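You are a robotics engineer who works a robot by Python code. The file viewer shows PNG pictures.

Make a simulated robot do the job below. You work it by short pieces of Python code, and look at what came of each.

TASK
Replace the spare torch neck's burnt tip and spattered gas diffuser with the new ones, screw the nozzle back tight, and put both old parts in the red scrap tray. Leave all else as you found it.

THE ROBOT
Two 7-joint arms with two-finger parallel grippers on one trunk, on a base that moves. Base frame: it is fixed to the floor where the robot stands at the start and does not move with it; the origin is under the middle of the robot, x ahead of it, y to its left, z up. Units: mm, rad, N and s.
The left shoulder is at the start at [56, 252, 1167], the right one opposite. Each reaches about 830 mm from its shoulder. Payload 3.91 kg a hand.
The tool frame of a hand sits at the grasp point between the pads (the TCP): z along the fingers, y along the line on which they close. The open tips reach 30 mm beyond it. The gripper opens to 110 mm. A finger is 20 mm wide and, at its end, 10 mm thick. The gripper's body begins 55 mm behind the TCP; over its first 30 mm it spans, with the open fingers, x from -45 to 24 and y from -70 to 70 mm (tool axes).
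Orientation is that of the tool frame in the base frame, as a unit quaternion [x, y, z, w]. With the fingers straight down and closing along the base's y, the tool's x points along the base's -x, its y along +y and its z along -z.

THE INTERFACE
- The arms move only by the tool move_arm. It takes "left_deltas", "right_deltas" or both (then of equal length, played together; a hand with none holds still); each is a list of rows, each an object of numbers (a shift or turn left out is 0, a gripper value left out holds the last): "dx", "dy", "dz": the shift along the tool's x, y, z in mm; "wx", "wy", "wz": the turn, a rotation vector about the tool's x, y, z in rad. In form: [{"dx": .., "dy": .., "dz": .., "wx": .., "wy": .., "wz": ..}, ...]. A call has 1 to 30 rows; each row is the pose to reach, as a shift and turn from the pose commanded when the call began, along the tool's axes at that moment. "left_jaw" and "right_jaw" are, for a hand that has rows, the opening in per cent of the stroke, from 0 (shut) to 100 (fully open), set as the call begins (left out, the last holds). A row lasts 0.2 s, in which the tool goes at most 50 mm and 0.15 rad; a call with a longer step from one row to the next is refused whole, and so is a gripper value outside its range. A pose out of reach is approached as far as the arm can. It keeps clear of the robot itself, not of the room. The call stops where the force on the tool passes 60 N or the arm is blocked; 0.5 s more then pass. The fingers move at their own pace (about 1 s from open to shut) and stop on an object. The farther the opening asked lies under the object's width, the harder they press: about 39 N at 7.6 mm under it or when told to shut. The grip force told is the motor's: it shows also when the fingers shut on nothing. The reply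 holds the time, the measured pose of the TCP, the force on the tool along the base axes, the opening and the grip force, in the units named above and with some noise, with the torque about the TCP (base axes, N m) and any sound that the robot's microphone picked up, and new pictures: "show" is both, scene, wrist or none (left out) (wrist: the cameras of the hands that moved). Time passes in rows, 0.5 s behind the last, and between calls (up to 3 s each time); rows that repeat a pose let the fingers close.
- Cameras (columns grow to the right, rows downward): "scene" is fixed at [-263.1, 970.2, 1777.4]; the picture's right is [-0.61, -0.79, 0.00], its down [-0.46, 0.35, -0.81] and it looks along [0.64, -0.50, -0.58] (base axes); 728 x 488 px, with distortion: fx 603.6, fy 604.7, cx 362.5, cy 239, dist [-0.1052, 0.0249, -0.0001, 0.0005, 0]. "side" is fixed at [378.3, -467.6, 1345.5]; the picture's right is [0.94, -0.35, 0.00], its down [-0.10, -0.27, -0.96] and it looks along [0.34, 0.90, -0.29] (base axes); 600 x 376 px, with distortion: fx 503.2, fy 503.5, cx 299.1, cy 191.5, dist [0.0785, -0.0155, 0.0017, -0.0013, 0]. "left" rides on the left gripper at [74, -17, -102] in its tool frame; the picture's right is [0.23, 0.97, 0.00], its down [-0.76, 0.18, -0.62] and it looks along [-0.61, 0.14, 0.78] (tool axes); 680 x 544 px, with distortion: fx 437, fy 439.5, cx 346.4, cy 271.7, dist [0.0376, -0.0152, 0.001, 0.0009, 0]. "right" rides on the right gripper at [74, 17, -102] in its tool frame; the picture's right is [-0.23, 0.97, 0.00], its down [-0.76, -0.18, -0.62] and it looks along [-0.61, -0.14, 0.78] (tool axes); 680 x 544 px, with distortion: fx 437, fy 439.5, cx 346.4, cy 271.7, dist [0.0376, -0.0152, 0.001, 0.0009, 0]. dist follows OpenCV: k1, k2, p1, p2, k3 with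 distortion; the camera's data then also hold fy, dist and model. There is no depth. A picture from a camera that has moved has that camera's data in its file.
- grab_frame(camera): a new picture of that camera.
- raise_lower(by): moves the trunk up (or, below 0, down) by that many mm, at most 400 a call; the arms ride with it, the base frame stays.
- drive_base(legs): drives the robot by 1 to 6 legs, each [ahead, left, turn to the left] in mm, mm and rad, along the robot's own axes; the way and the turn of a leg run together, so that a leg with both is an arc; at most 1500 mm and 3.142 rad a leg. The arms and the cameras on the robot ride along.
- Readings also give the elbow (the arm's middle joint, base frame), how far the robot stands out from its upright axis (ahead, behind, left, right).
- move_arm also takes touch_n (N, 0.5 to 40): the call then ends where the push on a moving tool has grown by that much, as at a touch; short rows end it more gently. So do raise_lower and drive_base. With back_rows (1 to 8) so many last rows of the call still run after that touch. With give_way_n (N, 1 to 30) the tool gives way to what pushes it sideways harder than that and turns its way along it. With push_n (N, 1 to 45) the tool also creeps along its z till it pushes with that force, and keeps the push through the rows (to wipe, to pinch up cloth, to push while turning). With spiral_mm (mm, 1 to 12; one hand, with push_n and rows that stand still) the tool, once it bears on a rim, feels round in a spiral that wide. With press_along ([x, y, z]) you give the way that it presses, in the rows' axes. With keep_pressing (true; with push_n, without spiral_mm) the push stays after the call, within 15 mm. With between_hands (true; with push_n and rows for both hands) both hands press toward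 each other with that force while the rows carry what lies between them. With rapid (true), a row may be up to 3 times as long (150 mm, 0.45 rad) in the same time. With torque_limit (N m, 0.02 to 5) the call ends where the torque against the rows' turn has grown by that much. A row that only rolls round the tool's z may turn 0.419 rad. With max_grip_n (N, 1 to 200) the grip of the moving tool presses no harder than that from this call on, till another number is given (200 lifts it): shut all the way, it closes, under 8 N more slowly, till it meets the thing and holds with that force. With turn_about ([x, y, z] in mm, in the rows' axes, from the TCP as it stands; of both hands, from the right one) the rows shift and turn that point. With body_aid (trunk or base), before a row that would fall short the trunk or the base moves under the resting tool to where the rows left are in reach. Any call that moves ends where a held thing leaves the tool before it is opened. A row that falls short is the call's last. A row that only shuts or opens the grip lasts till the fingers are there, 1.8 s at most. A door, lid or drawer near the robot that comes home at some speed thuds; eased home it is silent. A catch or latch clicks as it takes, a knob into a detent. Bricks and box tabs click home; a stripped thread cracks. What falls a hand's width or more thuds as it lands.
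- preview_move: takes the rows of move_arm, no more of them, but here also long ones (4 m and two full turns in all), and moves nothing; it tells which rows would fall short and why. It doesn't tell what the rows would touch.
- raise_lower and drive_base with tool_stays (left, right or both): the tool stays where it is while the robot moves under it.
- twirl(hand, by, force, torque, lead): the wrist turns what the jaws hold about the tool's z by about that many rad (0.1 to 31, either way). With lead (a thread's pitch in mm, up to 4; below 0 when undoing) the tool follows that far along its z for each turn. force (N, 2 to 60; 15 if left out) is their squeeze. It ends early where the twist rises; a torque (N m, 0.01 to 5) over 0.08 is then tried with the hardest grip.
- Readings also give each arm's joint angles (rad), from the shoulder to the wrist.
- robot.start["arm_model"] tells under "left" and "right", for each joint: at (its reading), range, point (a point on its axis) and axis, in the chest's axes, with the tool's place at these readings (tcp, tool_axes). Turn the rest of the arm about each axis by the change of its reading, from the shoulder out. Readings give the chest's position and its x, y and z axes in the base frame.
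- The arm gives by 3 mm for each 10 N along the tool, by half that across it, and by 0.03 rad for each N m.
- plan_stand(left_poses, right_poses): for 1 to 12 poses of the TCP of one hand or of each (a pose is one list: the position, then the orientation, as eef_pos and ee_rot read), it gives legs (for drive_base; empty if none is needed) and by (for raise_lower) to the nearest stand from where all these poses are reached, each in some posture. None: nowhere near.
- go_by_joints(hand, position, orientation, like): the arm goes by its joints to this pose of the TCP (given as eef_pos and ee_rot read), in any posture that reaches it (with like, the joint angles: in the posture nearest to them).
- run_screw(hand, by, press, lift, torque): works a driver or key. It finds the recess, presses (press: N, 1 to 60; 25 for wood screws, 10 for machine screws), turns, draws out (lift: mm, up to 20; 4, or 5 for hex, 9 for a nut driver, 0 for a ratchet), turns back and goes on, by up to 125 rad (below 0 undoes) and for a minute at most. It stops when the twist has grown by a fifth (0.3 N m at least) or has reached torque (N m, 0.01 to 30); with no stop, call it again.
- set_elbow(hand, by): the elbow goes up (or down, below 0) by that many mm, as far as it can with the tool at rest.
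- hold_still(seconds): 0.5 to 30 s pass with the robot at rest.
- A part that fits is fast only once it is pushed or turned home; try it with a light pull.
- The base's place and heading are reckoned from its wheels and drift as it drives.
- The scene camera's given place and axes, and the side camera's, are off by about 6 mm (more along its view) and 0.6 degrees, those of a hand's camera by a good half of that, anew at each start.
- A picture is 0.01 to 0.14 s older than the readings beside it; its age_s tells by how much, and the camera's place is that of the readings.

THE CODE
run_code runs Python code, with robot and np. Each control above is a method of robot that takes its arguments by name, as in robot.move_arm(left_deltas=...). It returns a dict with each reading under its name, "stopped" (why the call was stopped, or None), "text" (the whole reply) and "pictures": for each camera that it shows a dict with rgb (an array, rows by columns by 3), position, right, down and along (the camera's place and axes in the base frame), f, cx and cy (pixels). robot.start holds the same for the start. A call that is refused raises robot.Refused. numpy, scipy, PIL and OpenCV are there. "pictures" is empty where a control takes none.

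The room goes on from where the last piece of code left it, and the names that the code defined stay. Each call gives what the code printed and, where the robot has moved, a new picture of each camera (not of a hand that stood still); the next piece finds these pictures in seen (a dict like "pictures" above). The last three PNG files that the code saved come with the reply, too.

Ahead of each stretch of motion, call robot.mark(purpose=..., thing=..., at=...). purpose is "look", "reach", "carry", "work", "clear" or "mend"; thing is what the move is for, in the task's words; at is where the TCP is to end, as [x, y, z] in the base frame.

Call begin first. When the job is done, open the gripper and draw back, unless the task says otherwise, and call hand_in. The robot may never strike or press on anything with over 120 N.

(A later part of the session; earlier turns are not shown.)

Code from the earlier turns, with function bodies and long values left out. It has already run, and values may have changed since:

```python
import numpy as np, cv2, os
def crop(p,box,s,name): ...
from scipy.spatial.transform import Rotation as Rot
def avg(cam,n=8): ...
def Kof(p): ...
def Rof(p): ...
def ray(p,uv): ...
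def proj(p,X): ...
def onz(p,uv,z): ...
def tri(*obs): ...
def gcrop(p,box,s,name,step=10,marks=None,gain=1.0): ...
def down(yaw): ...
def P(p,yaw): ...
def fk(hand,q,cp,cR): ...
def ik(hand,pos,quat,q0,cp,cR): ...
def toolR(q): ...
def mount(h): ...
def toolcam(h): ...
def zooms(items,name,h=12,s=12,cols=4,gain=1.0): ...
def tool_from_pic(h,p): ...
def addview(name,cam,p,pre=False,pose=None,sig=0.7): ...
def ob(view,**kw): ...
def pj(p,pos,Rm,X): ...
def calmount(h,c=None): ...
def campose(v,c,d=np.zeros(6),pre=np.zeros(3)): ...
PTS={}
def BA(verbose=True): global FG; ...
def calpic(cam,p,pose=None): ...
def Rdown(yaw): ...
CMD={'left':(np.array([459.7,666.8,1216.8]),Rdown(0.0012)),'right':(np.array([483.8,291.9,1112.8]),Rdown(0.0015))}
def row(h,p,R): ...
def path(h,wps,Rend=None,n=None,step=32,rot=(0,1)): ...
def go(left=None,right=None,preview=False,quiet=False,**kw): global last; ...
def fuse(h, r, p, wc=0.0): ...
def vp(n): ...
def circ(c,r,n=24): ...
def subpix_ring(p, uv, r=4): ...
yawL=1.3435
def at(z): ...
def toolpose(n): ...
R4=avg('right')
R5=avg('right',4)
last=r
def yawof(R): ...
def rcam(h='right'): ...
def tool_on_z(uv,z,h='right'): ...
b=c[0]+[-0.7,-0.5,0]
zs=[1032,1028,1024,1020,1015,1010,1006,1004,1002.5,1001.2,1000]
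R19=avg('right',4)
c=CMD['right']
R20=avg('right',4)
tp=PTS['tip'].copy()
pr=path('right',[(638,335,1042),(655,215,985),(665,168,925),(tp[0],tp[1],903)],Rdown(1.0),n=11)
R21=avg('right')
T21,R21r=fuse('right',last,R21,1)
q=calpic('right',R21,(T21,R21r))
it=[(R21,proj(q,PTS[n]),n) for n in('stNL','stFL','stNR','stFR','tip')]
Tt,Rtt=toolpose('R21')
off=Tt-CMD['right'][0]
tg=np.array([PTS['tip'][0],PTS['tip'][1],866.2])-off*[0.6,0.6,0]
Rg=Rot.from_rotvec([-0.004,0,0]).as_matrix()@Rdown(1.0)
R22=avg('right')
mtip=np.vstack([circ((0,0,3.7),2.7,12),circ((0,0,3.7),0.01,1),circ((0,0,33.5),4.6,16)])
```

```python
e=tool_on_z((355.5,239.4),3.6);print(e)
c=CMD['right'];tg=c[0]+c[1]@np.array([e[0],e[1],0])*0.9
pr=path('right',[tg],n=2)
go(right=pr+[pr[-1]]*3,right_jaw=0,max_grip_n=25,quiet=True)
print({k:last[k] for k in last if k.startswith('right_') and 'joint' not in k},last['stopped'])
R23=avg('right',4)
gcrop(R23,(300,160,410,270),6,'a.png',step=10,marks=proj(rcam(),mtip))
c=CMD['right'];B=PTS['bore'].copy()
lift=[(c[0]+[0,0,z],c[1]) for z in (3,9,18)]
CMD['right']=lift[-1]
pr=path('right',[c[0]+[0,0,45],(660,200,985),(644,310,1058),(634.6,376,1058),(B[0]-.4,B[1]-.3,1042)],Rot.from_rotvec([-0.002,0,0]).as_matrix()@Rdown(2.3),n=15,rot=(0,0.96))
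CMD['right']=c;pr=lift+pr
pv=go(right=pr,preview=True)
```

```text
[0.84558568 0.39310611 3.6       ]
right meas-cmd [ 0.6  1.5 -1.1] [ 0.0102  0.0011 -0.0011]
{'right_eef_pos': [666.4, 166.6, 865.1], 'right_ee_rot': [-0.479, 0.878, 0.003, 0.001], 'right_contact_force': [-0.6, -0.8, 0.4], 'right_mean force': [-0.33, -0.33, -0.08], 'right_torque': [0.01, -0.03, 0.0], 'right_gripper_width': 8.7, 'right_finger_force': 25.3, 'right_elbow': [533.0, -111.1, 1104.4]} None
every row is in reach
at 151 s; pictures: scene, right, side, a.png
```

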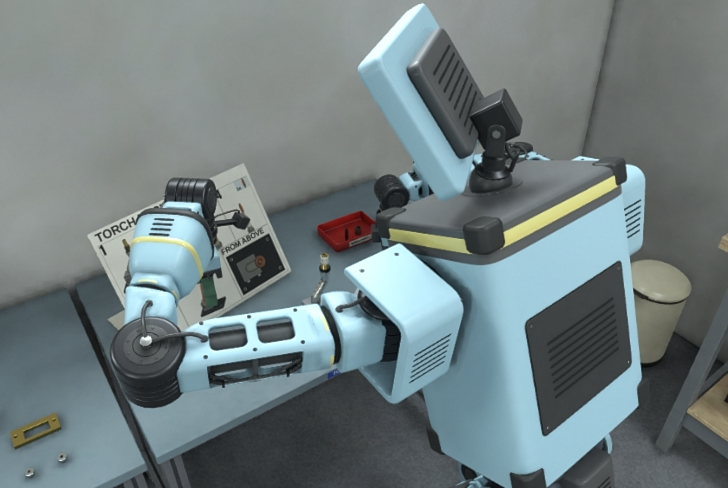

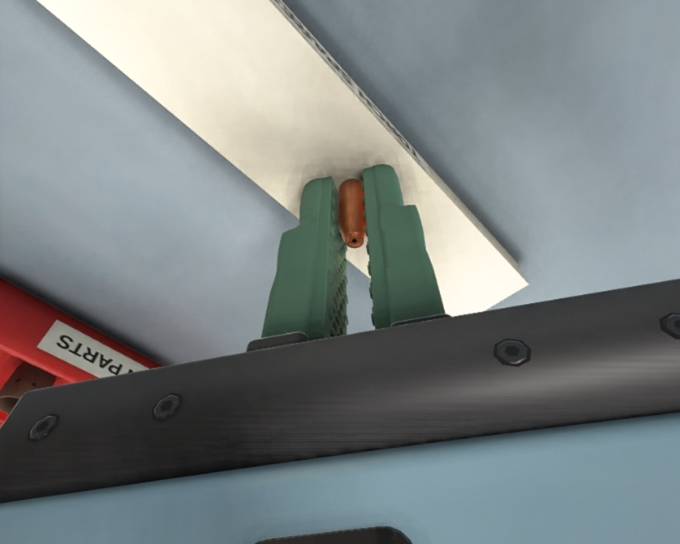

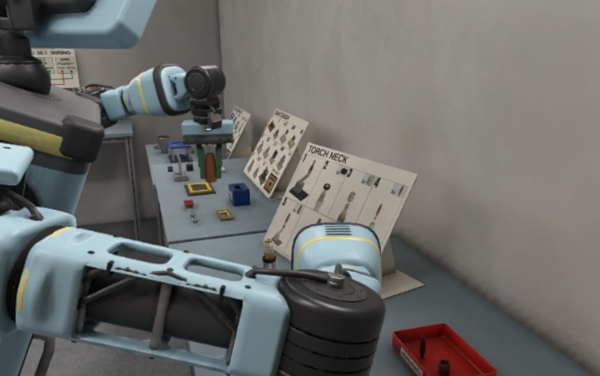

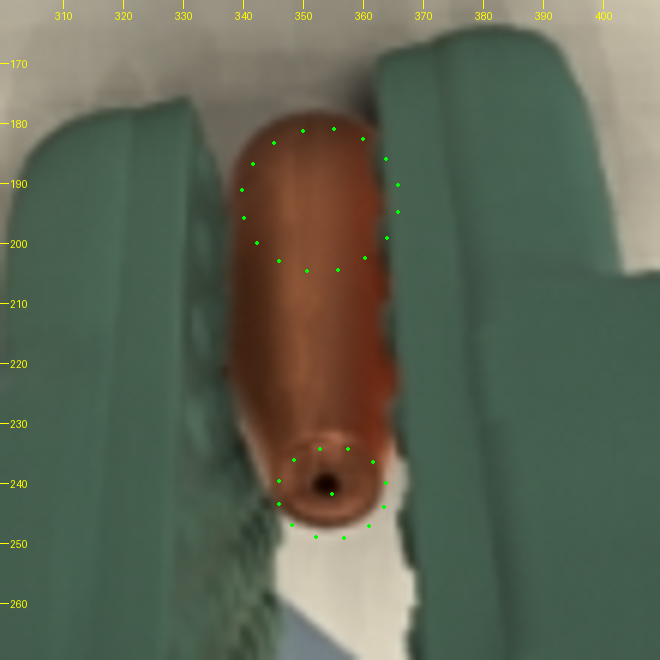

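```python
robot.mark(purpose='carry',thing='new tip',at=[634,382,1042])
go(right=pr,quiet=True)
print({k:last[k] for k in last if k.startswith('right_')},last['stopped'])
R24=avg('right');T24,R24r=fuse('right',last,R24,1)
addview('R24','right',R24,pose=(T24,R24r),sig=0.6)
q=calpic('right',R24,(T24,R24r))
it=[(R24,subpix_ring(R24,proj(q,PTS[n]),4),n) for n in('sNL','sFL','sNR','sFR') if 5<proj(q,PTS[n])[0]<675 and 5<proj(q,PTS[n])[1]<400]
zooms(it,'c.png')
gcrop(R24,(300,95,410,265),7,'b.png',step=10,marks=np.vstack([proj(q,circ(PTS['bore'],4)),proj(rcam(),mtip)]))
```

```text
right meas-cmd [-1.3 -0.4 -0.1] [ 0.0012 -0.0018  0.0029]
{'right_eef_pos': [632.6, 381.4, 1041.9], 'right_ee_rot': [0.913, -0.407, 0.001, 0.0], 'right_contact_force': [0.1, 0.5, 0.2], 'right_torque': [-0.03, -0.01, -0.01], 'right_gripper_width': 8.7, 'right_finger_force': 25.6, 'right_joint angles': [2.009, -0.056, -1.45, 1.401, 1.59, -1.693, -0.84], 'right_elbow': [569.7, 82.7, 1192.7]} None
right pic [ 632.7  381.6 1041.1] read [ 632.6  381.4 1041.9] cmd [ 633.9  381.8 1042. ]
at 155 s; pictures: scene, right, side, c.png, b.png
```

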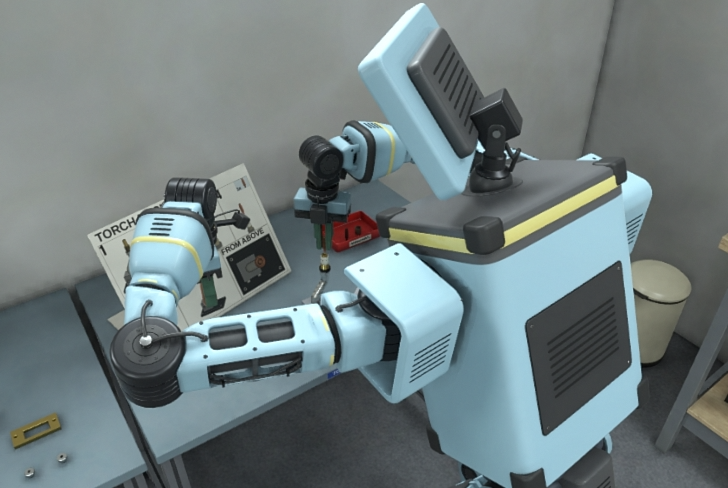

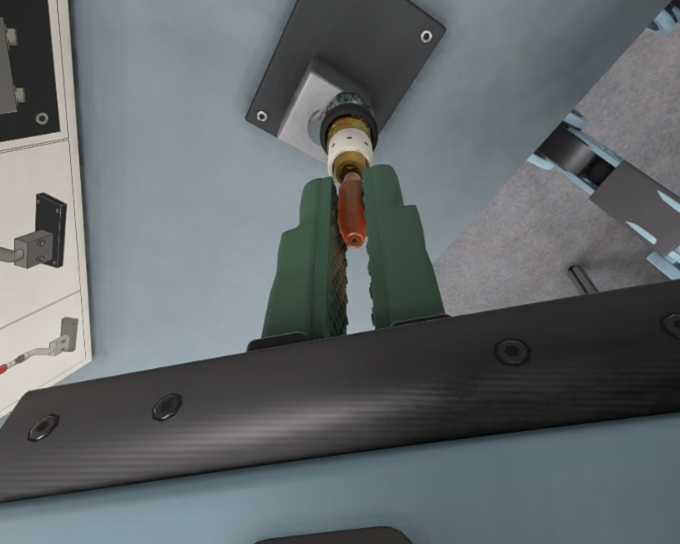

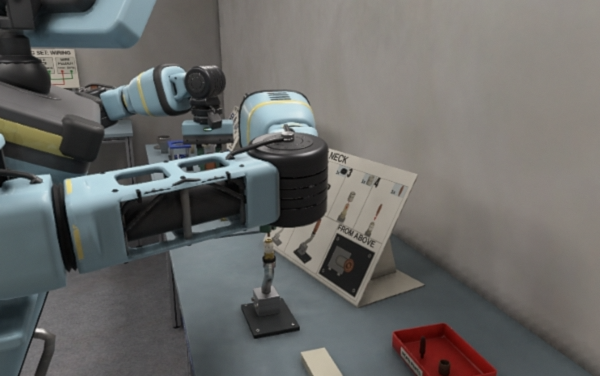

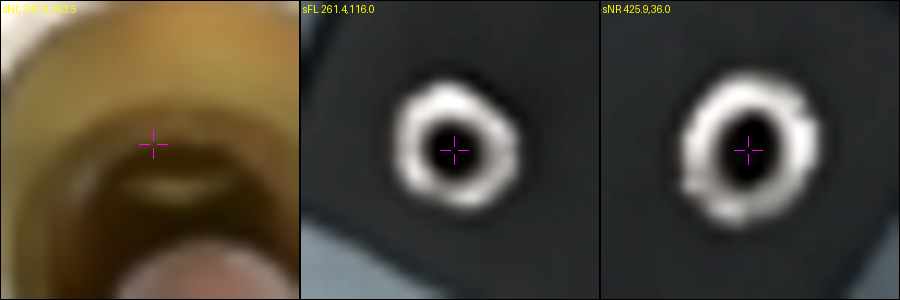

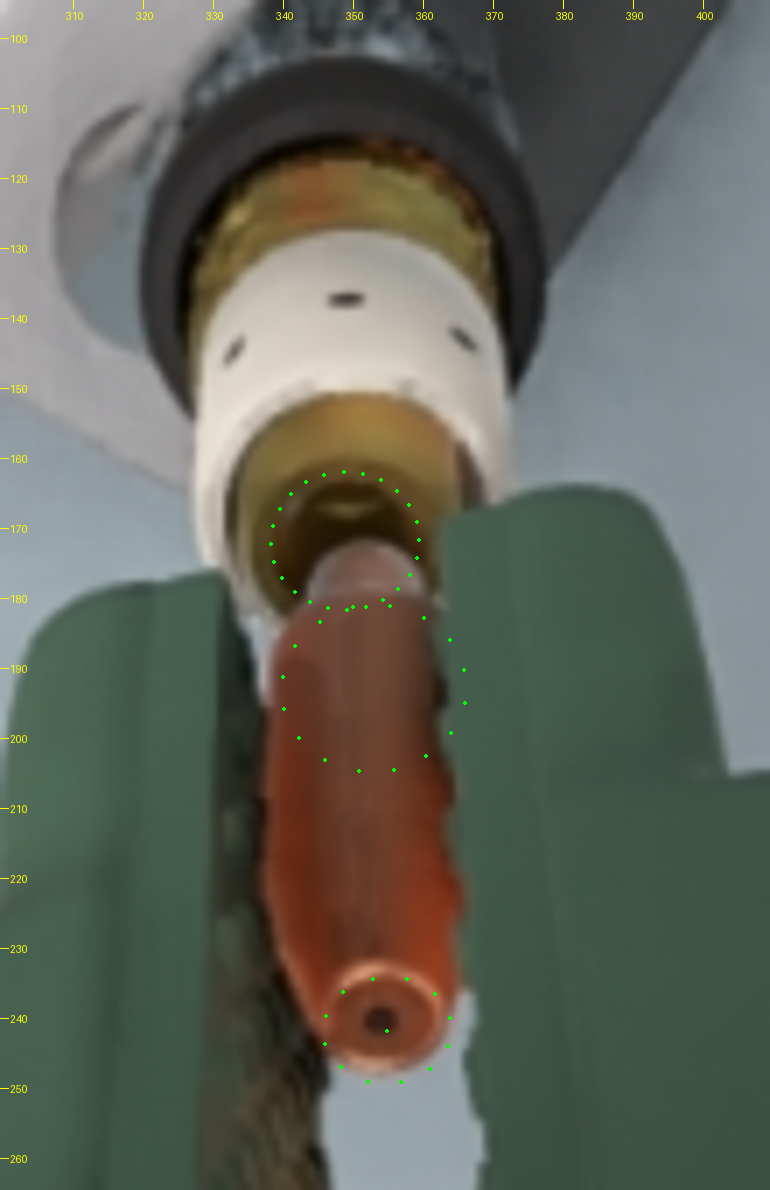

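```python
ob('R24',sFL=(261.4,116.0),sNR=(425.9,36.0),bore=(349.3,173.3,.8))
BA(False)
Tt,Rtt=toolpose('R24');bt=Rtt.T@(PTS['bore']-Tt);print('tool',Tt,Rtt[:,2],'bore',PTS['bore'],'in tool',bt)
print('new tip top',tool_on_z((353.8,240.1),3.6),'old tip top',tool_on_z((354.6,241.6),3.7))
for L in (8,10,12):
    print(L,'new shank near edge',tool_on_z((351.6,171.5),33.5+L),'old',tool_on_z((352.4,173.5),33.6+L))
```

```text
tool [ 633.32864047  381.41247508 1041.54418776] [ 2.26111371e-03 -9.63335520e-04 -9.99996980e-01] bore [634.20827865 382.14728634 991.82528918] in tool [-0.07094479 -1.09371834 49.7200295 ]
new tip top [ 0.71913862 -0.14501238  3.6       ] old tip top [ 0.07859192 -0.04507764  3.7       ]
8 new shank near edge [ 4.22318008  0.62907835 41.5       ] old [ 3.36133769  0.72788119 41.6       ]
10 new shank near edge [ 3.28652025  0.44870594 43.5       ] old [ 2.41340944  0.54899954 43.6       ]
12 new shank near edge [ 2.34986043  0.26833354 45.5       ] old [ 1.46548119  0.37011788 45.6       ]
at 155 s; pictures: none, as the robot has not moved
```

```python
c=CMD['right'];b=c[0]+c[1]@np.array([-0.7,-0.85,0]);print(b)
zs=[1039,1036,1033.5,1031,1029,1027.5,1026.2,1025,1024,1023]
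robot.mark(purpose='carry',thing='new tip',at=[round(b[0],1),round(b[1],1),1025.5])
go(right=[(np.array([b[0],b[1],z]),c[1]) for z in zs],touch_n=6)
R25=avg('right')
gcrop(R25,(290,110,420,290),5,'b.png',step=10,gain=1.2)
gcrop(R5,(290,110,420,290),5,'a.png',step=10,gain=1.5)
```

```text
[ 634.03921043  382.9167045  1041.99782334]
clock: 157.1
left_eef_pos: [585.5, 673.0, 1076.2]
left_ee_rot: [-0.621, 0.784, 0.001, 0.001]
left_contact_force: [-0.2, -0.2, -1.1]
left_torque: [-0.02, 0.02, 0.02]
left_gripper_width: 25.4
left_finger_force: 30.7
left_joint angles: [2.073, 1.33, -1.405, 2.053, 1.721, -1.798, 2.08]
left_elbow: [348.3, 855.1, 1193.5]
right_eef_pos: [633.5, 383.2, 1026.5]
right_ee_rot: [0.913, -0.408, 0.0, -0.001]
right_contact_force: [0.6, 0.4, 2.3]
right_torque: [0.0, 0.07, -0.02]
right_gripper_width: 8.7
right_finger_force: 24.9
right_joint angles: [1.993, -0.056, -1.484, 1.401, 1.581, -1.658, -0.84]
right_elbow: [571.2, 81.5, 1188.4]
right joints allow a turn about the tool's z of: [3.84, -2.094]
trunk travel left (down, up): [-436.0, 78.0]
robot x, y, heading: [187.0, 285.8, 0.001]
stands out: [505.0, 280.0, 638.0, 310.0]
chest position: [221.7, 285.3, 1183.0]
chest axes: [[0.9228, 0.0014, -0.3852], [-0.0015, 1.0, 0.0], [0.3852, 0.0006, 0.9228]]
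right meas-cmd [-0.5  0.3  3.5] [ 0.0038 -0.0008  0.0011]
at 157 s; pictures: scene, right, side, b.png, a.png
```

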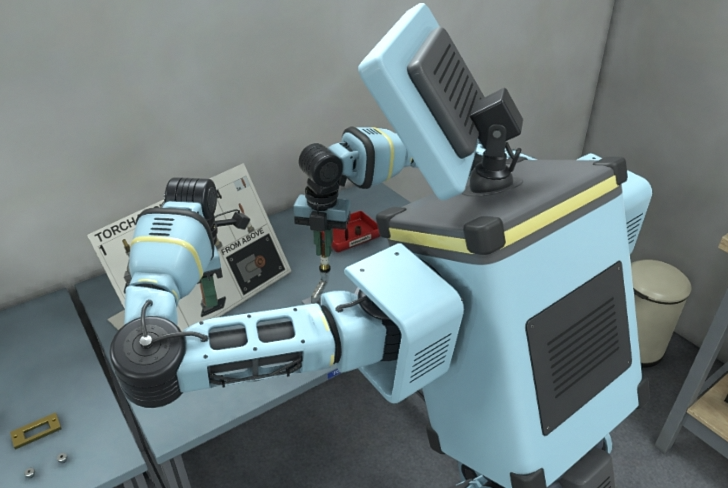

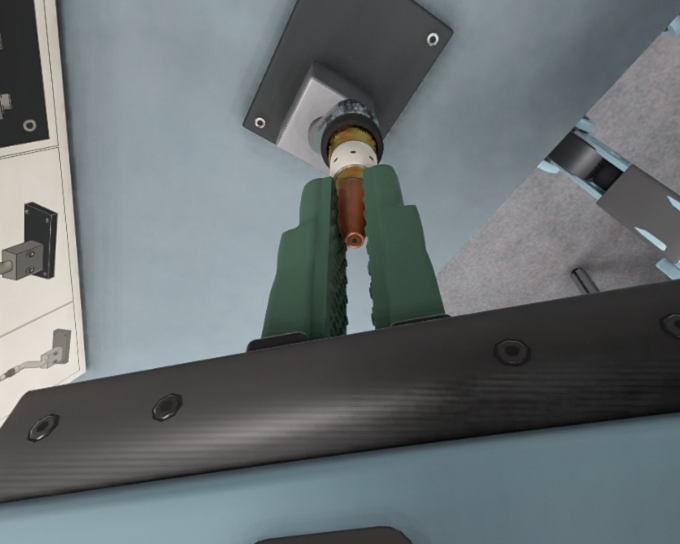

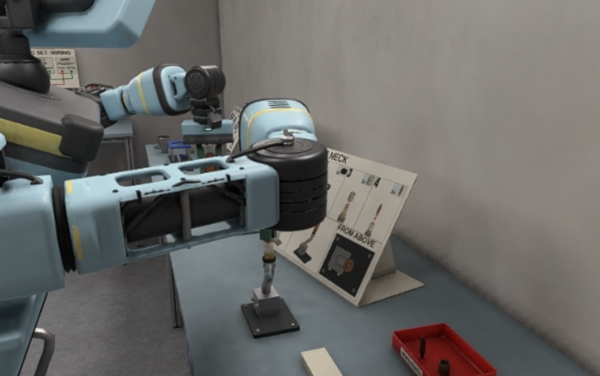

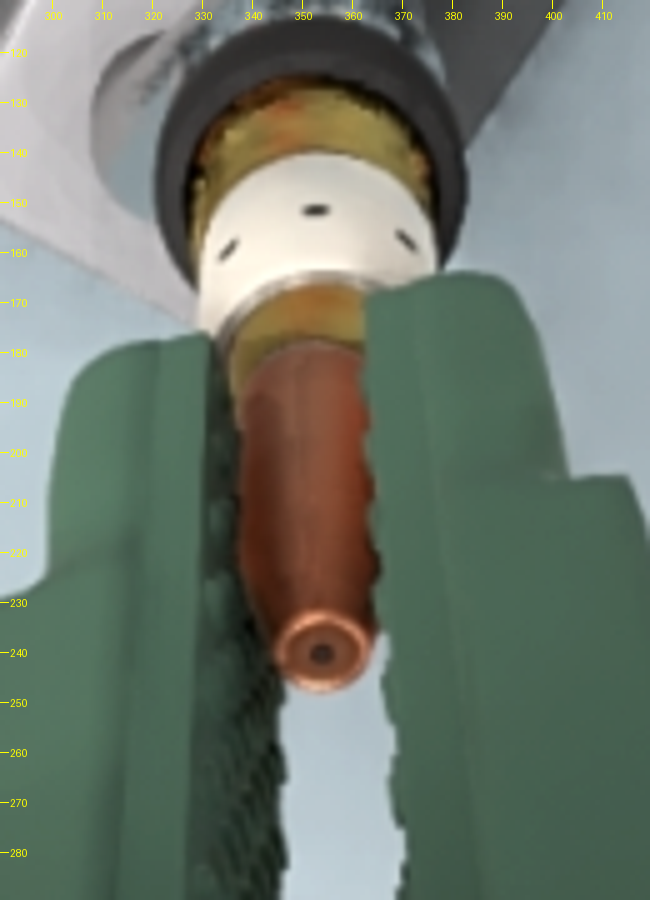

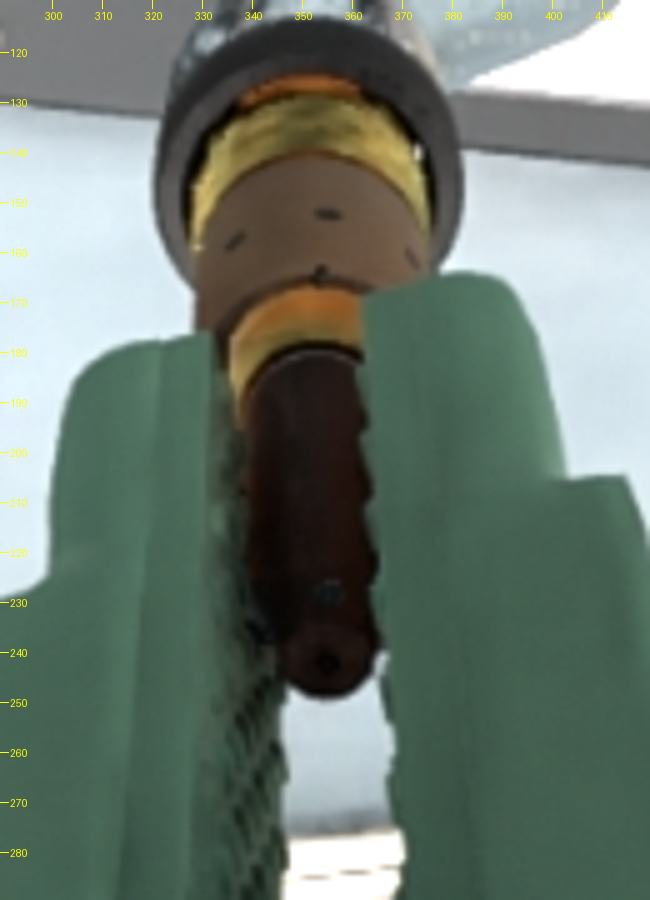

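```python
print(last['stopped'])
T25,R25r=fuse('right',last,R25,0)
addview('R25','right',R25,pose=(T25,R25r),sig=0.8)
q=calpic('right',R25,(T25,R25r))
ob('R25',sFL=subpix_ring(R25,proj(q,PTS['sFL']),4),sNR=subpix_ring(R25,proj(q,PTS['sNR']),4))
BA(False)
Tt,Rtt=toolpose('R25');bt=Rtt.T@(PTS['bore']-Tt);print('tool',Tt,Rtt[:,2],'bore in tool',bt)
gcrop(R25,(315,150,385,215),14,'b.png',step=5,gain=1.2,marks=proj(vp('R25'),np.vstack([circ(PTS['bore'],5.8,36),circ(PTS['bore'],4.6,36)])))
gcrop(R4,(315,150,385,215),14,'a.png',step=5,gain=1.5,marks=proj(vp('R4'),np.vstack([circ(PTS['bore'],5.8,36),circ(PTS['bore'],4.6,36)])))
```

```text
None
right pic [ 634.   382.8 1025.1] read [ 633.5  383.2 1026.5] cmd [ 634.   382.9 1023. ]
tool [ 633.86187955  382.77333312 1025.5238906 ] [ 0.00286893  0.0012393  -0.99999512] bore in tool [ 0.65063922  0.26420502 33.66609462]
at 157 s; pictures: b.png, a.png
```

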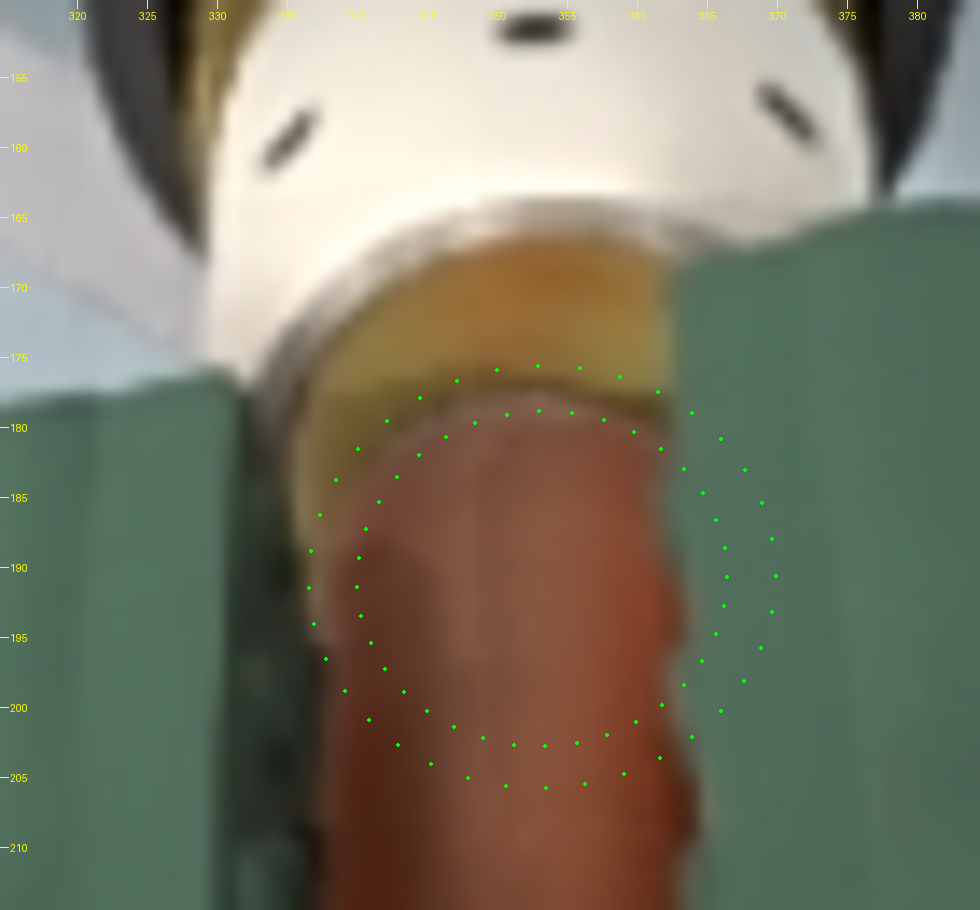

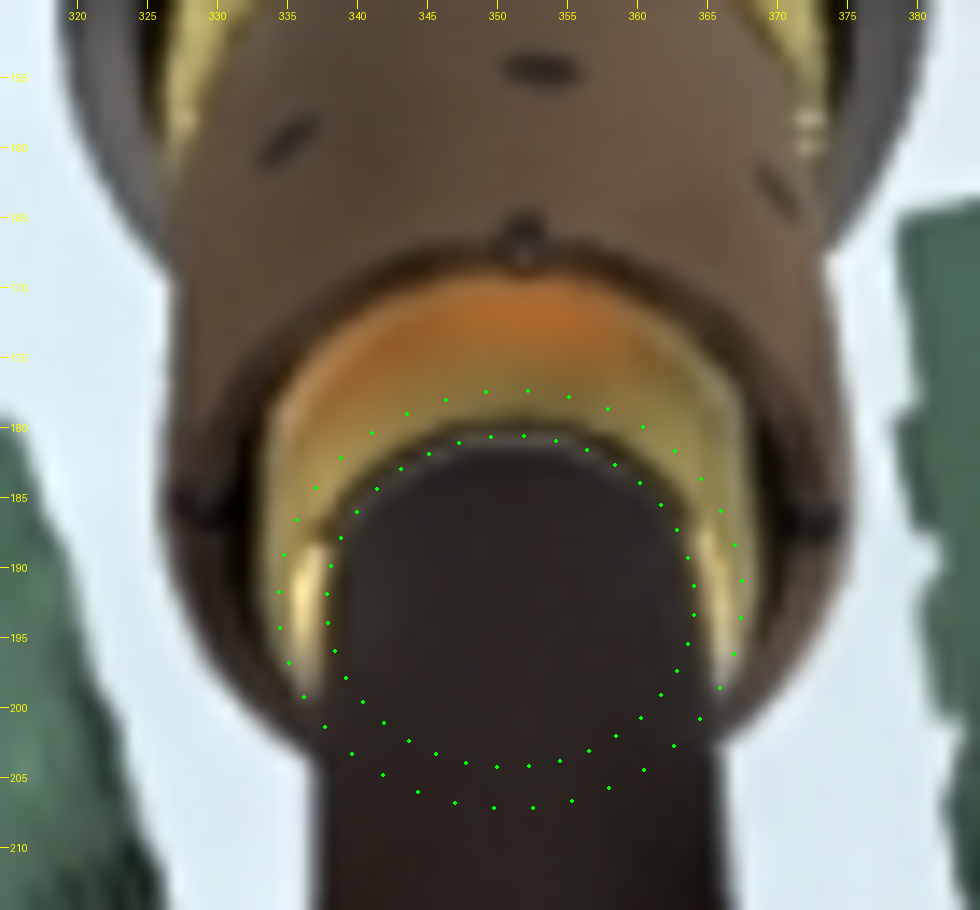

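```python
robot.mark(purpose='work',thing='new tip',at=[634,382,1025.5])
c=CMD['right'];pv=np.array([0.65,0.0,0]);N=12;A=3.48
try:
    r=robot.move_arm(right_deltas=[dict(wz=A*(i+1)/N) for i in range(N)],turn_about=pv.tolist(),torque_limit=0.12)
except robot.Refused as e:
    print('refused',e);N=24
    r=robot.move_arm(right_deltas=[dict(wz=A*(i+1)/N) for i in range(N)],turn_about=pv.tolist(),torque_limit=0.12)
last=r;print(r['text'],r['stopped'])
R26=avg('right')
gcrop(R26,(290,110,420,290),5,'b.png',step=10,gain=1.2)
```

```text
clock: 160.0
left_eef_pos: [585.4, 672.9, 1076.3]
left_ee_rot: [-0.621, 0.784, 0.001, 0.001]
left_contact_force: [0.2, -0.3, -1.2]
left_torque: [0.03, 0.0, -0.01]
left_gripper_width: 25.4
left_finger_force: 31.1
left_joint angles: [2.079, 1.33, -1.401, 2.053, 1.724, -1.803, 2.08]
left_elbow: [347.9, 852.1, 1191.8]
right_eef_pos: [634.0, 381.1, 1024.7]
right_ee_rot: [0.557, 0.831, 0.0, 0.002]
right_contact_force: [0.6, -0.1, 3.2]
right_torque: [0.01, -0.02, 0.04]
right_gripper_width: 8.8
right_finger_force: 24.9
right_joint angles: [2.007, -0.052, -1.492, 1.405, 1.59, -1.655, 2.644]
right_elbow: [573.0, 81.9, 1188.1]
right joints allow a turn about the tool's z of: [0.349, -5.585]
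trunk travel left (down, up): [-436.0, 78.0]
robot x, y, heading: [187.0, 285.8, 0.001]
stands out: [509.0, 280.0, 638.0, 310.0]
chest position: [221.5, 284.3, 1183.5]
chest axes: [[0.9215, 0.0014, -0.3884], [-0.0016, 1.0, 0.0], [0.3884, 0.0006, 0.9215]] None
at 160 s; pictures: scene, right, side, b.png
```

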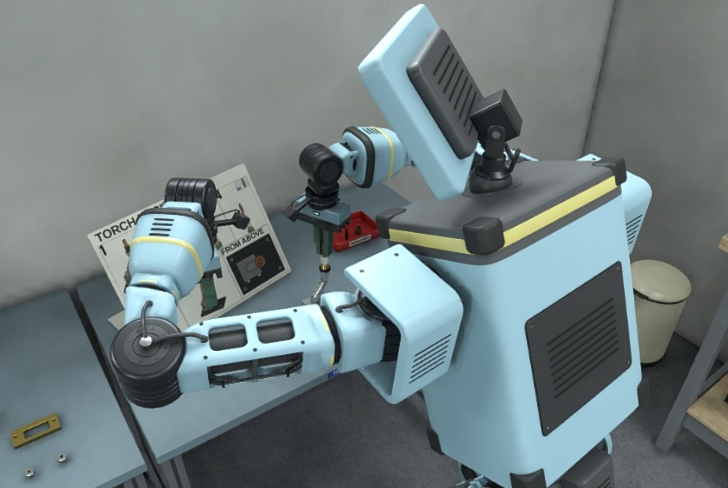

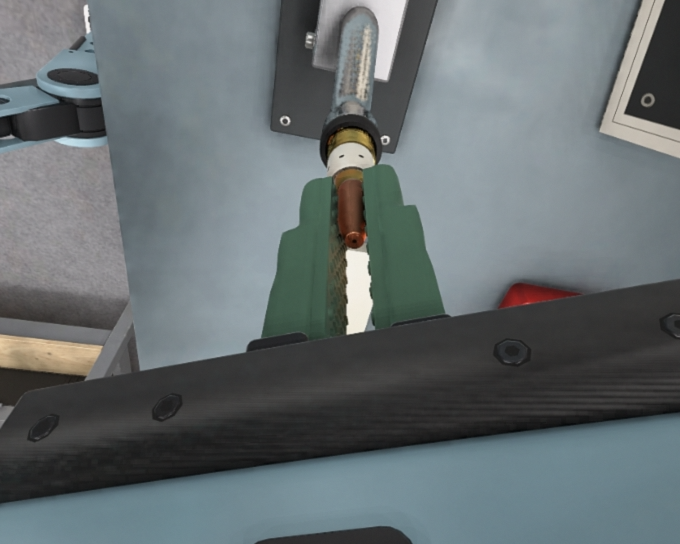

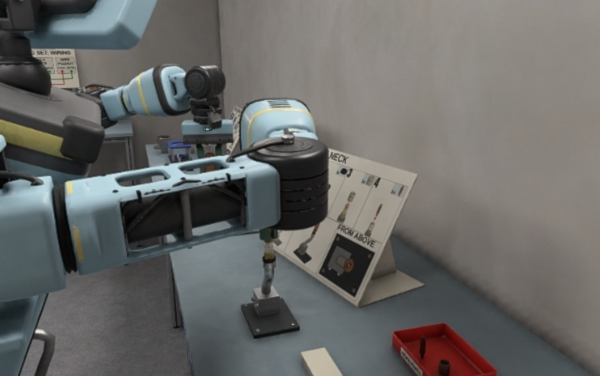

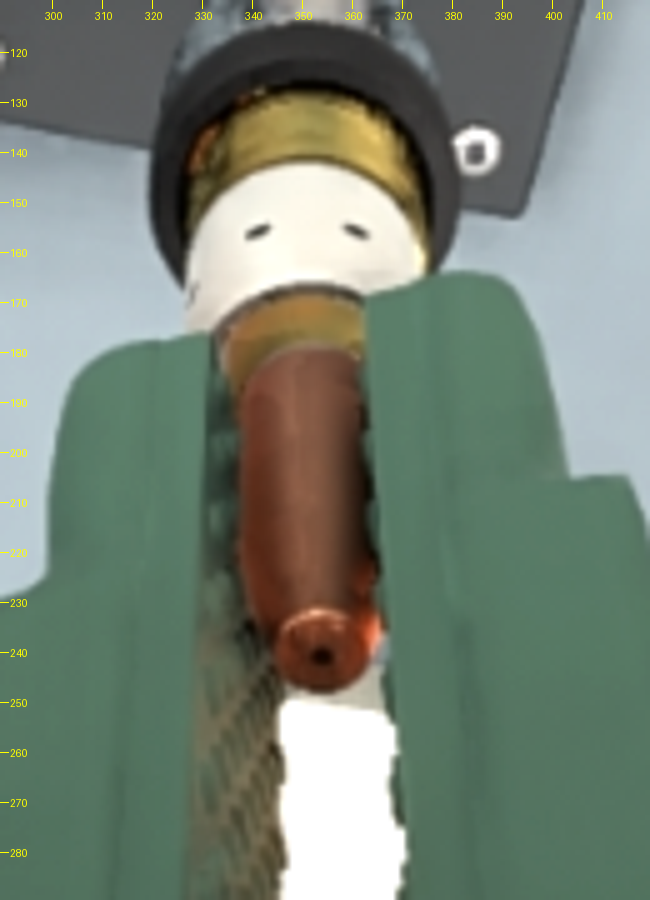

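```python
c=CMD['right'];Rn=c[1]@Rot.from_rotvec([0,0,A]).as_matrix();CMD['right']=(c[0]+c[1]@pv-Rn@pv,Rn);c=CMD['right'];print(c[0],yawof(c[1]))
robot.mark(purpose='clear',thing='new tip',at=[634.5,382,1066])
go(right=[(c[0]+[0,0,0.7],c[1])]*2+[(c[0]+[0,0,z],c[1]) for z in (8,24,43)],right_jaw=22,quiet=True)
print({k:last[k] for k in last if k.startswith('right_')},last['stopped'])
R27=avg('right');T27,R27r=fuse('right',last,R27,1)
addview('R27','right',R27,pose=(T27,R27r),sig=0.7)
q=calpic('right',R27,(T27,R27r))
it=[(R27,subpix_ring(R27,proj(q,PTS[n]),3.5),n) for n in('sNR','sFR')];zooms(it,'c.png')
ob('R27',**{x[2]:x[1] for x in it});BA(False)
ax=PTS['bore'].copy()
mn=np.vstack([circ(at(1022.2),2.8,12),circ(at(1022.2),.01,1),circ(at(991.8),4.6,16),circ(at(988.7),8.6),circ(at(956),12.8)])
gcrop(R27,(305,70,395,200),8,'b.png',step=10,marks=proj(vp('R27'),mn))
Lh=avg('left')
gcrop(Lh,(280,140,400,370),5,'a.png',step=10,gain=1.3,marks=proj(rcam('left'),np.vstack([circ((0,0,-28),9.5),circ((0,0,-28),7.2),circ((0,0,-4),13),circ((0,0,38.5),12.8)])))
```

```text
[ 634.71989098  381.83100438 1023.0021714 ] -1.1799992955882652
right meas-cmd [-0.2  0.9  1. ] [-0.0013 -0.005   0.0034]
{'right_eef_pos': [634.5, 382.7, 1067.0], 'right_ee_rot': [0.555, 0.832, 0.0, 0.003], 'right_contact_force': [0.2, 1.0, -0.2], 'right_torque': [0.04, 0.0, -0.02], 'right_gripper_width': 23.7, 'right_finger_force': 0.1, 'right_joint angles': [2.066, -0.061, -1.447, 1.377, 1.644, -1.705, 2.627], 'right_elbow': [570.6, 88.0, 1212.8]} None
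right pic [ 634.7  383.  1065.8] read [ 634.5  382.7 1067. ] cmd [ 634.7  381.8 1066. ]
at 162 s; pictures: scene, right, side, c.png, b.png, a.png
```

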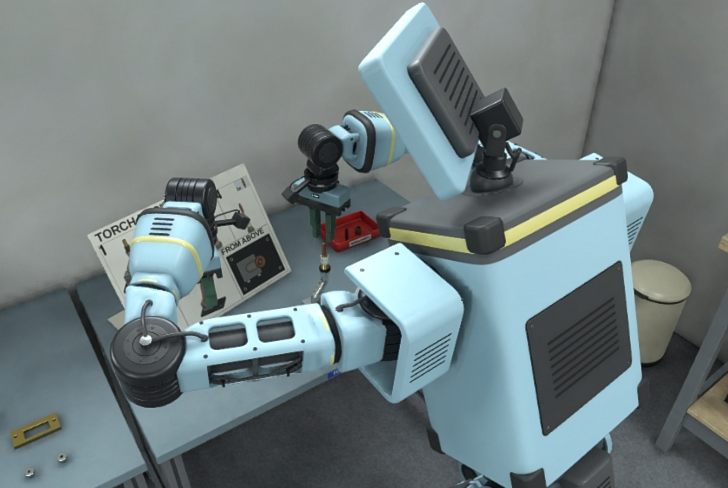

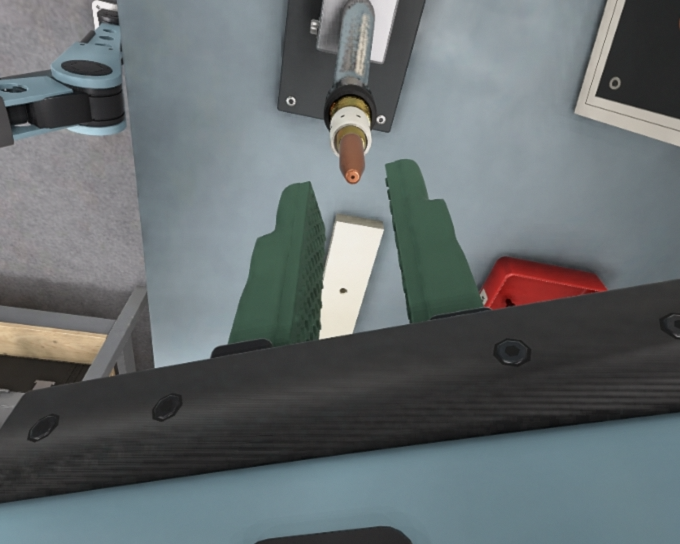

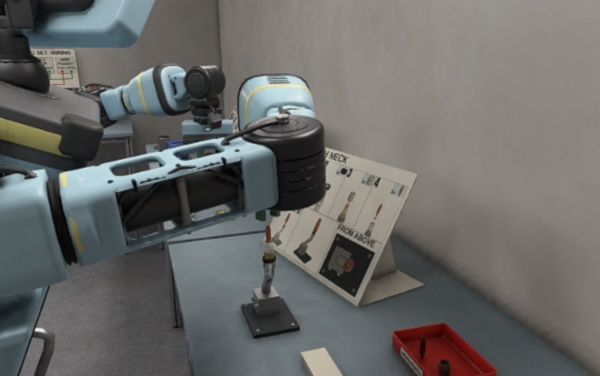

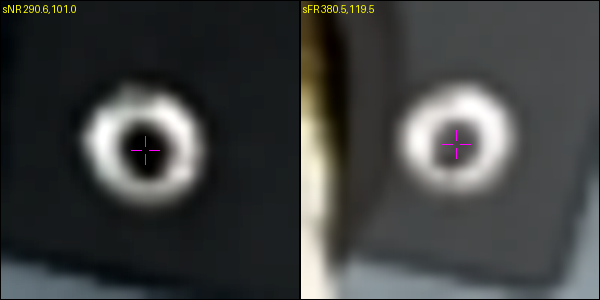

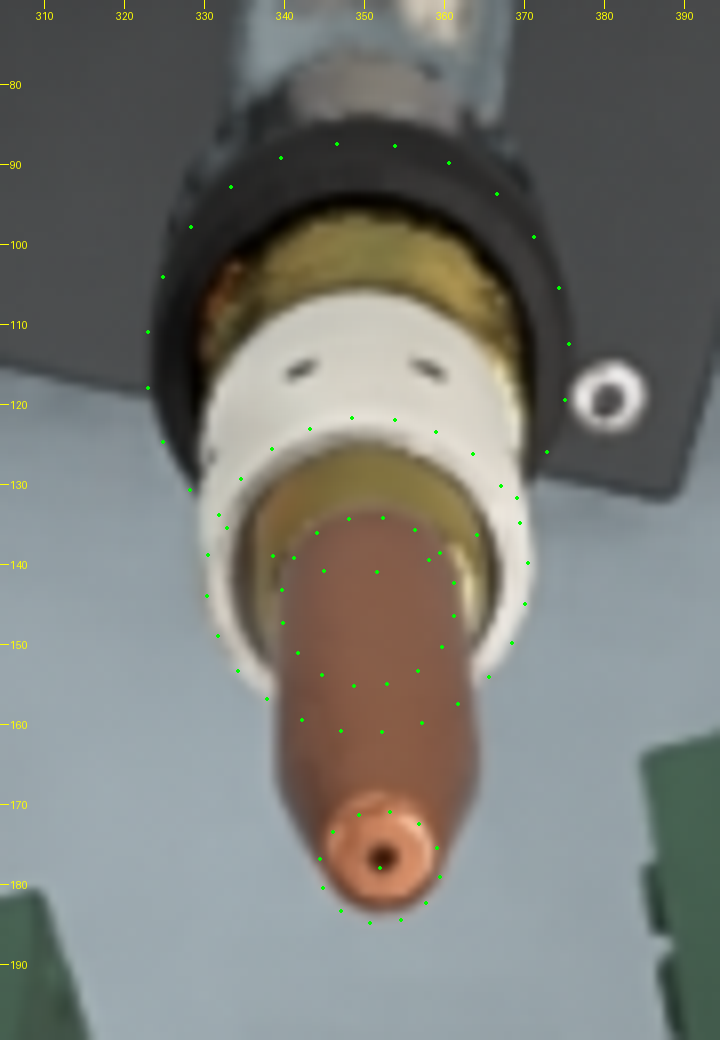

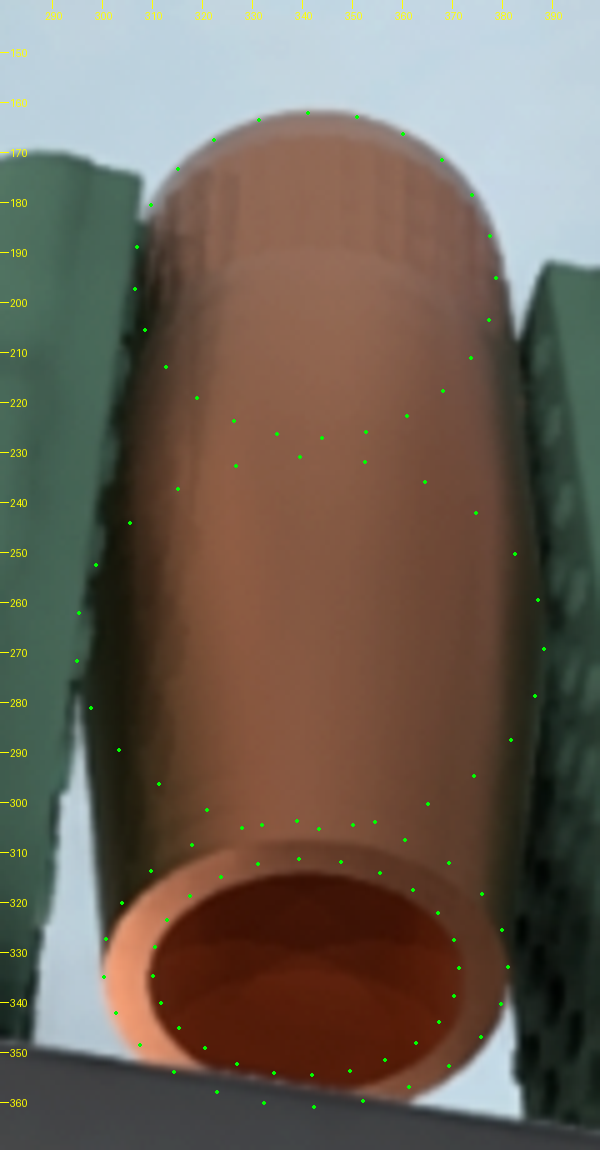

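```python
CMD['left']=(np.array([585.4,673.6,1075.6]),Rot.from_rotvec([0.0015,0,-0.002]).as_matrix()@Rdown(yawL))
pr=path('right',[(622,290,1092),(575,110,1100)],Rdown(0.0),n=13,rot=(0.02,1))
pl=[CMD['left']]*5+path('left',[(618,480,1088),(633,392,1086),(634.2,382.1,1073)],Rdown(yawL),n=11)
pv_=go(left=pl,right=pr,preview=True)
if 'every row' in pv_['text']:
    robot.mark(purpose='carry',thing='nozzle',at=[634.2,382.1,1073])
    go(left=pl,right=pr)
    L8=avg('left');T8l,R8l=fuse('left',last,L8,1)
    addview('L8','left',L8,pose=(T8l,R8l),sig=0.7)
    q=calpic('left',L8,(T8l,R8l))
    it=[(L8,subpix_ring(L8,proj(q,PTS[n]),3.3),n) for n in('sNL','sFL')];zooms(it,'c.png')
    ob('L8',**{x[2]:x[1] for x in it});BA(False)
    Tt,Rtt=toolpose('L8');print('tool',Tt,Rtt[:,2],'neck axis in tool',Rtt.T@(at(1022)-Tt),Rtt.T@(at(960)-Tt))
    gcrop(L8,(300,70,400,210),7,'b.png',step=10,gain=1.2,marks=proj(vp('L8'),mn))
```

```text
every row is in reach
clock: 165.3
left_eef_pos: [635.6, 382.5, 1076.5]
left_ee_rot: [-0.621, 0.784, 0.001, 0.001]
left_contact_force: [-0.5, -0.1, -1.3]
left_torque: [0.01, 0.02, -0.01]
left_gripper_width: 25.4
left_finger_force: 30.9
left_joint angles: [2.065, 0.506, -1.445, 1.848, 1.71, -1.717, 2.697]
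left_elbow: [543.4, 675.0, 1213.7]
right_eef_pos: [574.5, 110.4, 1101.4]
right_ee_rot: [0.0, 1.0, 0.0, 0.001]
right_contact_force: [-0.4, -0.1, 0.7]
right_torque: [0.03, -0.01, -0.01]
right_gripper_width: 23.7
right_finger_force: 0.0
right_joint angles: [2.1, 0.778, -1.365, 2.136, 1.82, -1.77, 1.395]
right_elbow: [495.5, -178.3, 1224.1]
left joints allow a turn about the tool's z of: [5.585, -0.349]
right joints allow a turn about the tool's z of: [1.571, -4.363]
trunk travel left (down, up): [-436.0, 78.0]
robot x, y, heading: [187.0, 285.8, 0.001]
stands out: [508.0, 280.0, 450.0, 533.0]
chest position: [220.0, 284.4, 1187.4]
chest axes: [[0.9259, 0.0014, -0.3778], [-0.0016, 1.0, -0.0001], [0.3778, 0.0007, 0.9259]]
left meas-cmd [1.4 0.4 3.5] [ 0.0028 -0.0003 -0.0037]
right meas-cmd [-0.5  0.4  1.4] [ 0.    -0.002 -0.   ]
left pic [ 634.1  383.4 1074.2] read [ 635.6  382.5 1076.5] cmd [ 634.2  382.1 1073. ]
tool [ 634.45655159  382.4522714  1074.52404831] [-2.05271712e-04  1.27554059e-03 -9.99999165e-01] neck axis in tool [ 0.36881059  0.12927349 52.52371473] [4.42916180e-01 9.88672842e-02 1.14523663e+02]
at 165 s; pictures: scene, right, left, side, c.png, b.png
```

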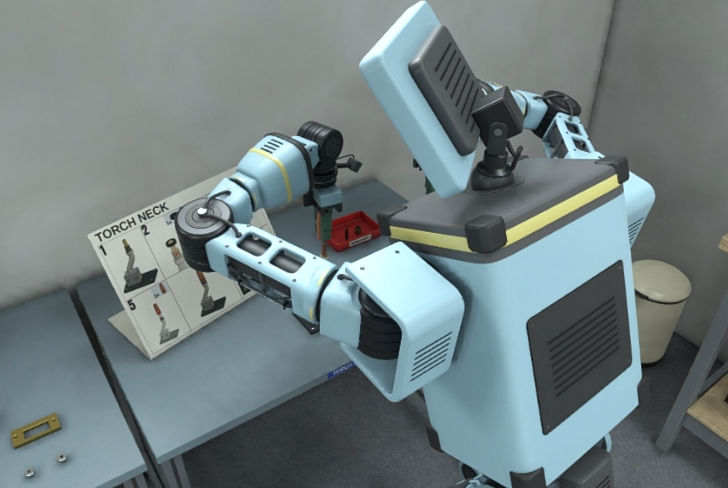

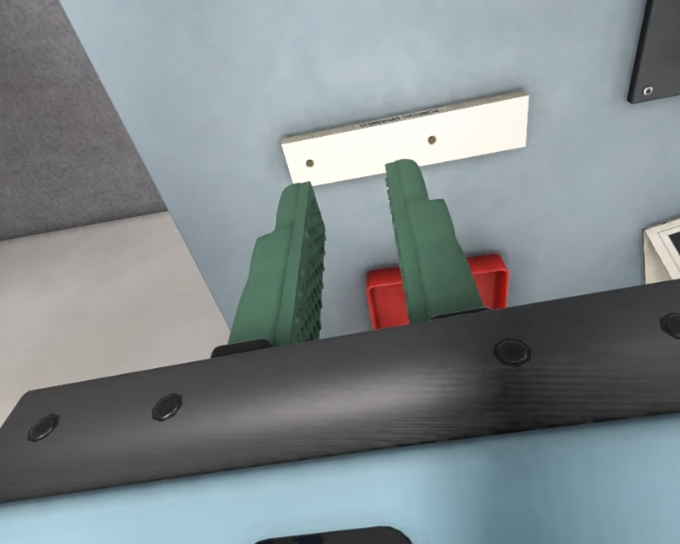

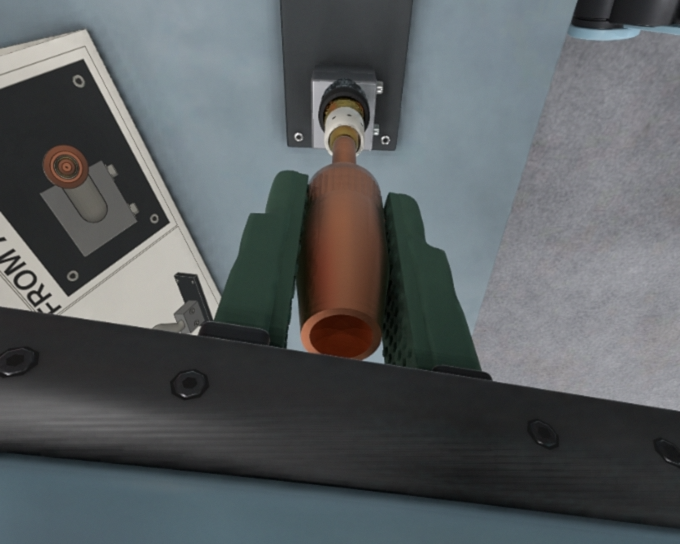

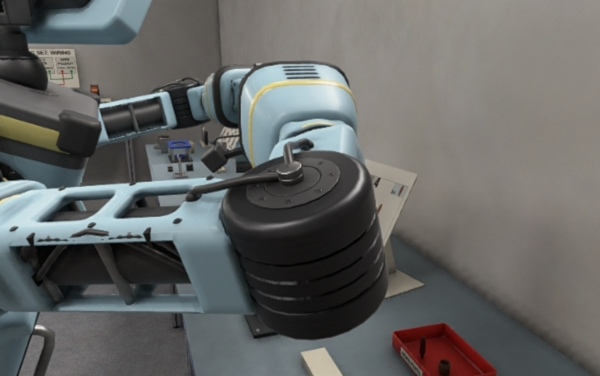

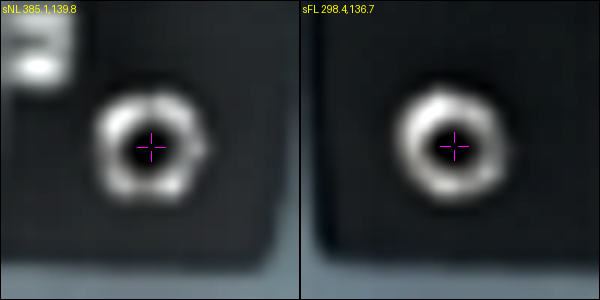

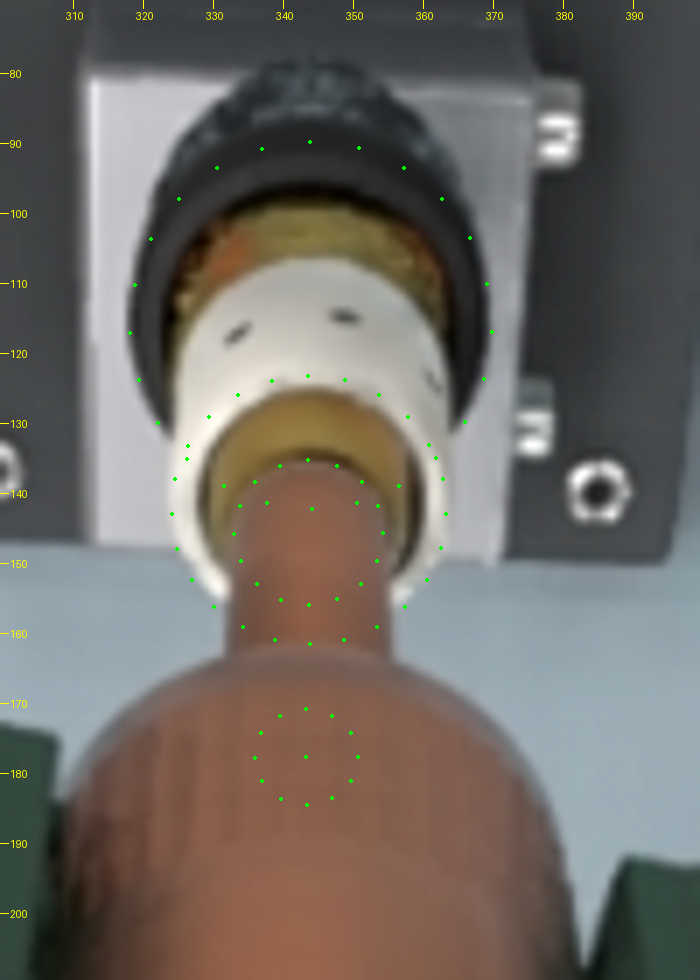

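```python
c=CMD['left'];b=c[0]+c[1]@np.array([0.2,0.1,0])
zs=[1066,1056,1046,1036,1028,1021,1015,1010,1006,1003,1001,999,997.5,996]
robot.mark(purpose='carry',thing='nozzle',at=[634.2,382,1001])
go(left=[(np.array([b[0],b[1],z]),c[1]) for z in zs],touch_n=5)
L9=avg('left')
gcrop(L9,(280,120,400,370),4.5,'a.png',step=10,gain=1.3)
```

```text
clock: 169.5
left_eef_pos: [634.5, 382.9, 1001.6]
left_ee_rot: [-0.62, 0.784, 0.001, 0.002]
left_contact_force: [-0.7, -1.1, 0.2]
left_torque: [0.06, 0.0, -0.01]
left_gripper_width: 25.4
left_finger_force: 30.5
left_joint angles: [1.962, 0.518, -1.532, 1.883, 1.581, -1.609, 2.704]
left_elbow: [540.6, 674.5, 1176.8]
right_eef_pos: [574.8, 110.7, 1099.4]
right_ee_rot: [0.0, 1.0, 0.001, 0.001]
right_contact_force: [0.0, 0.3, 0.2]
right_torque: [0.01, 0.0, 0.01]
right_gripper_width: 23.7
right_finger_force: 0.0
right_joint angles: [2.103, 0.778, -1.363, 2.136, 1.822, -1.772, 1.396]
right_elbow: [491.4, -181.1, 1220.8]
left joints allow a turn about the tool's z of: [5.585, -0.175]
trunk travel left (down, up): [-438.0, 76.0]
robot x, y, heading: [187.0, 285.8, 0.001]
stands out: [508.0, 280.0, 451.0, 534.0]
chest position: [220.0, 283.7, 1186.1]
chest axes: [[0.9247, 0.0014, -0.3808], [-0.0015, 1.0, 0.0], [0.3808, 0.0006, 0.9247]]
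stopped in row 14 (left hand): the force on the tool changed by as much as was asked; the commanded pose now lies on the row's line, as far along as the tool got
left meas-cmd [0.4 1.  5.6] [ 0.0041 -0.0019 -0.0053]
at 169 s; pictures: scene, left, side, a.png
```

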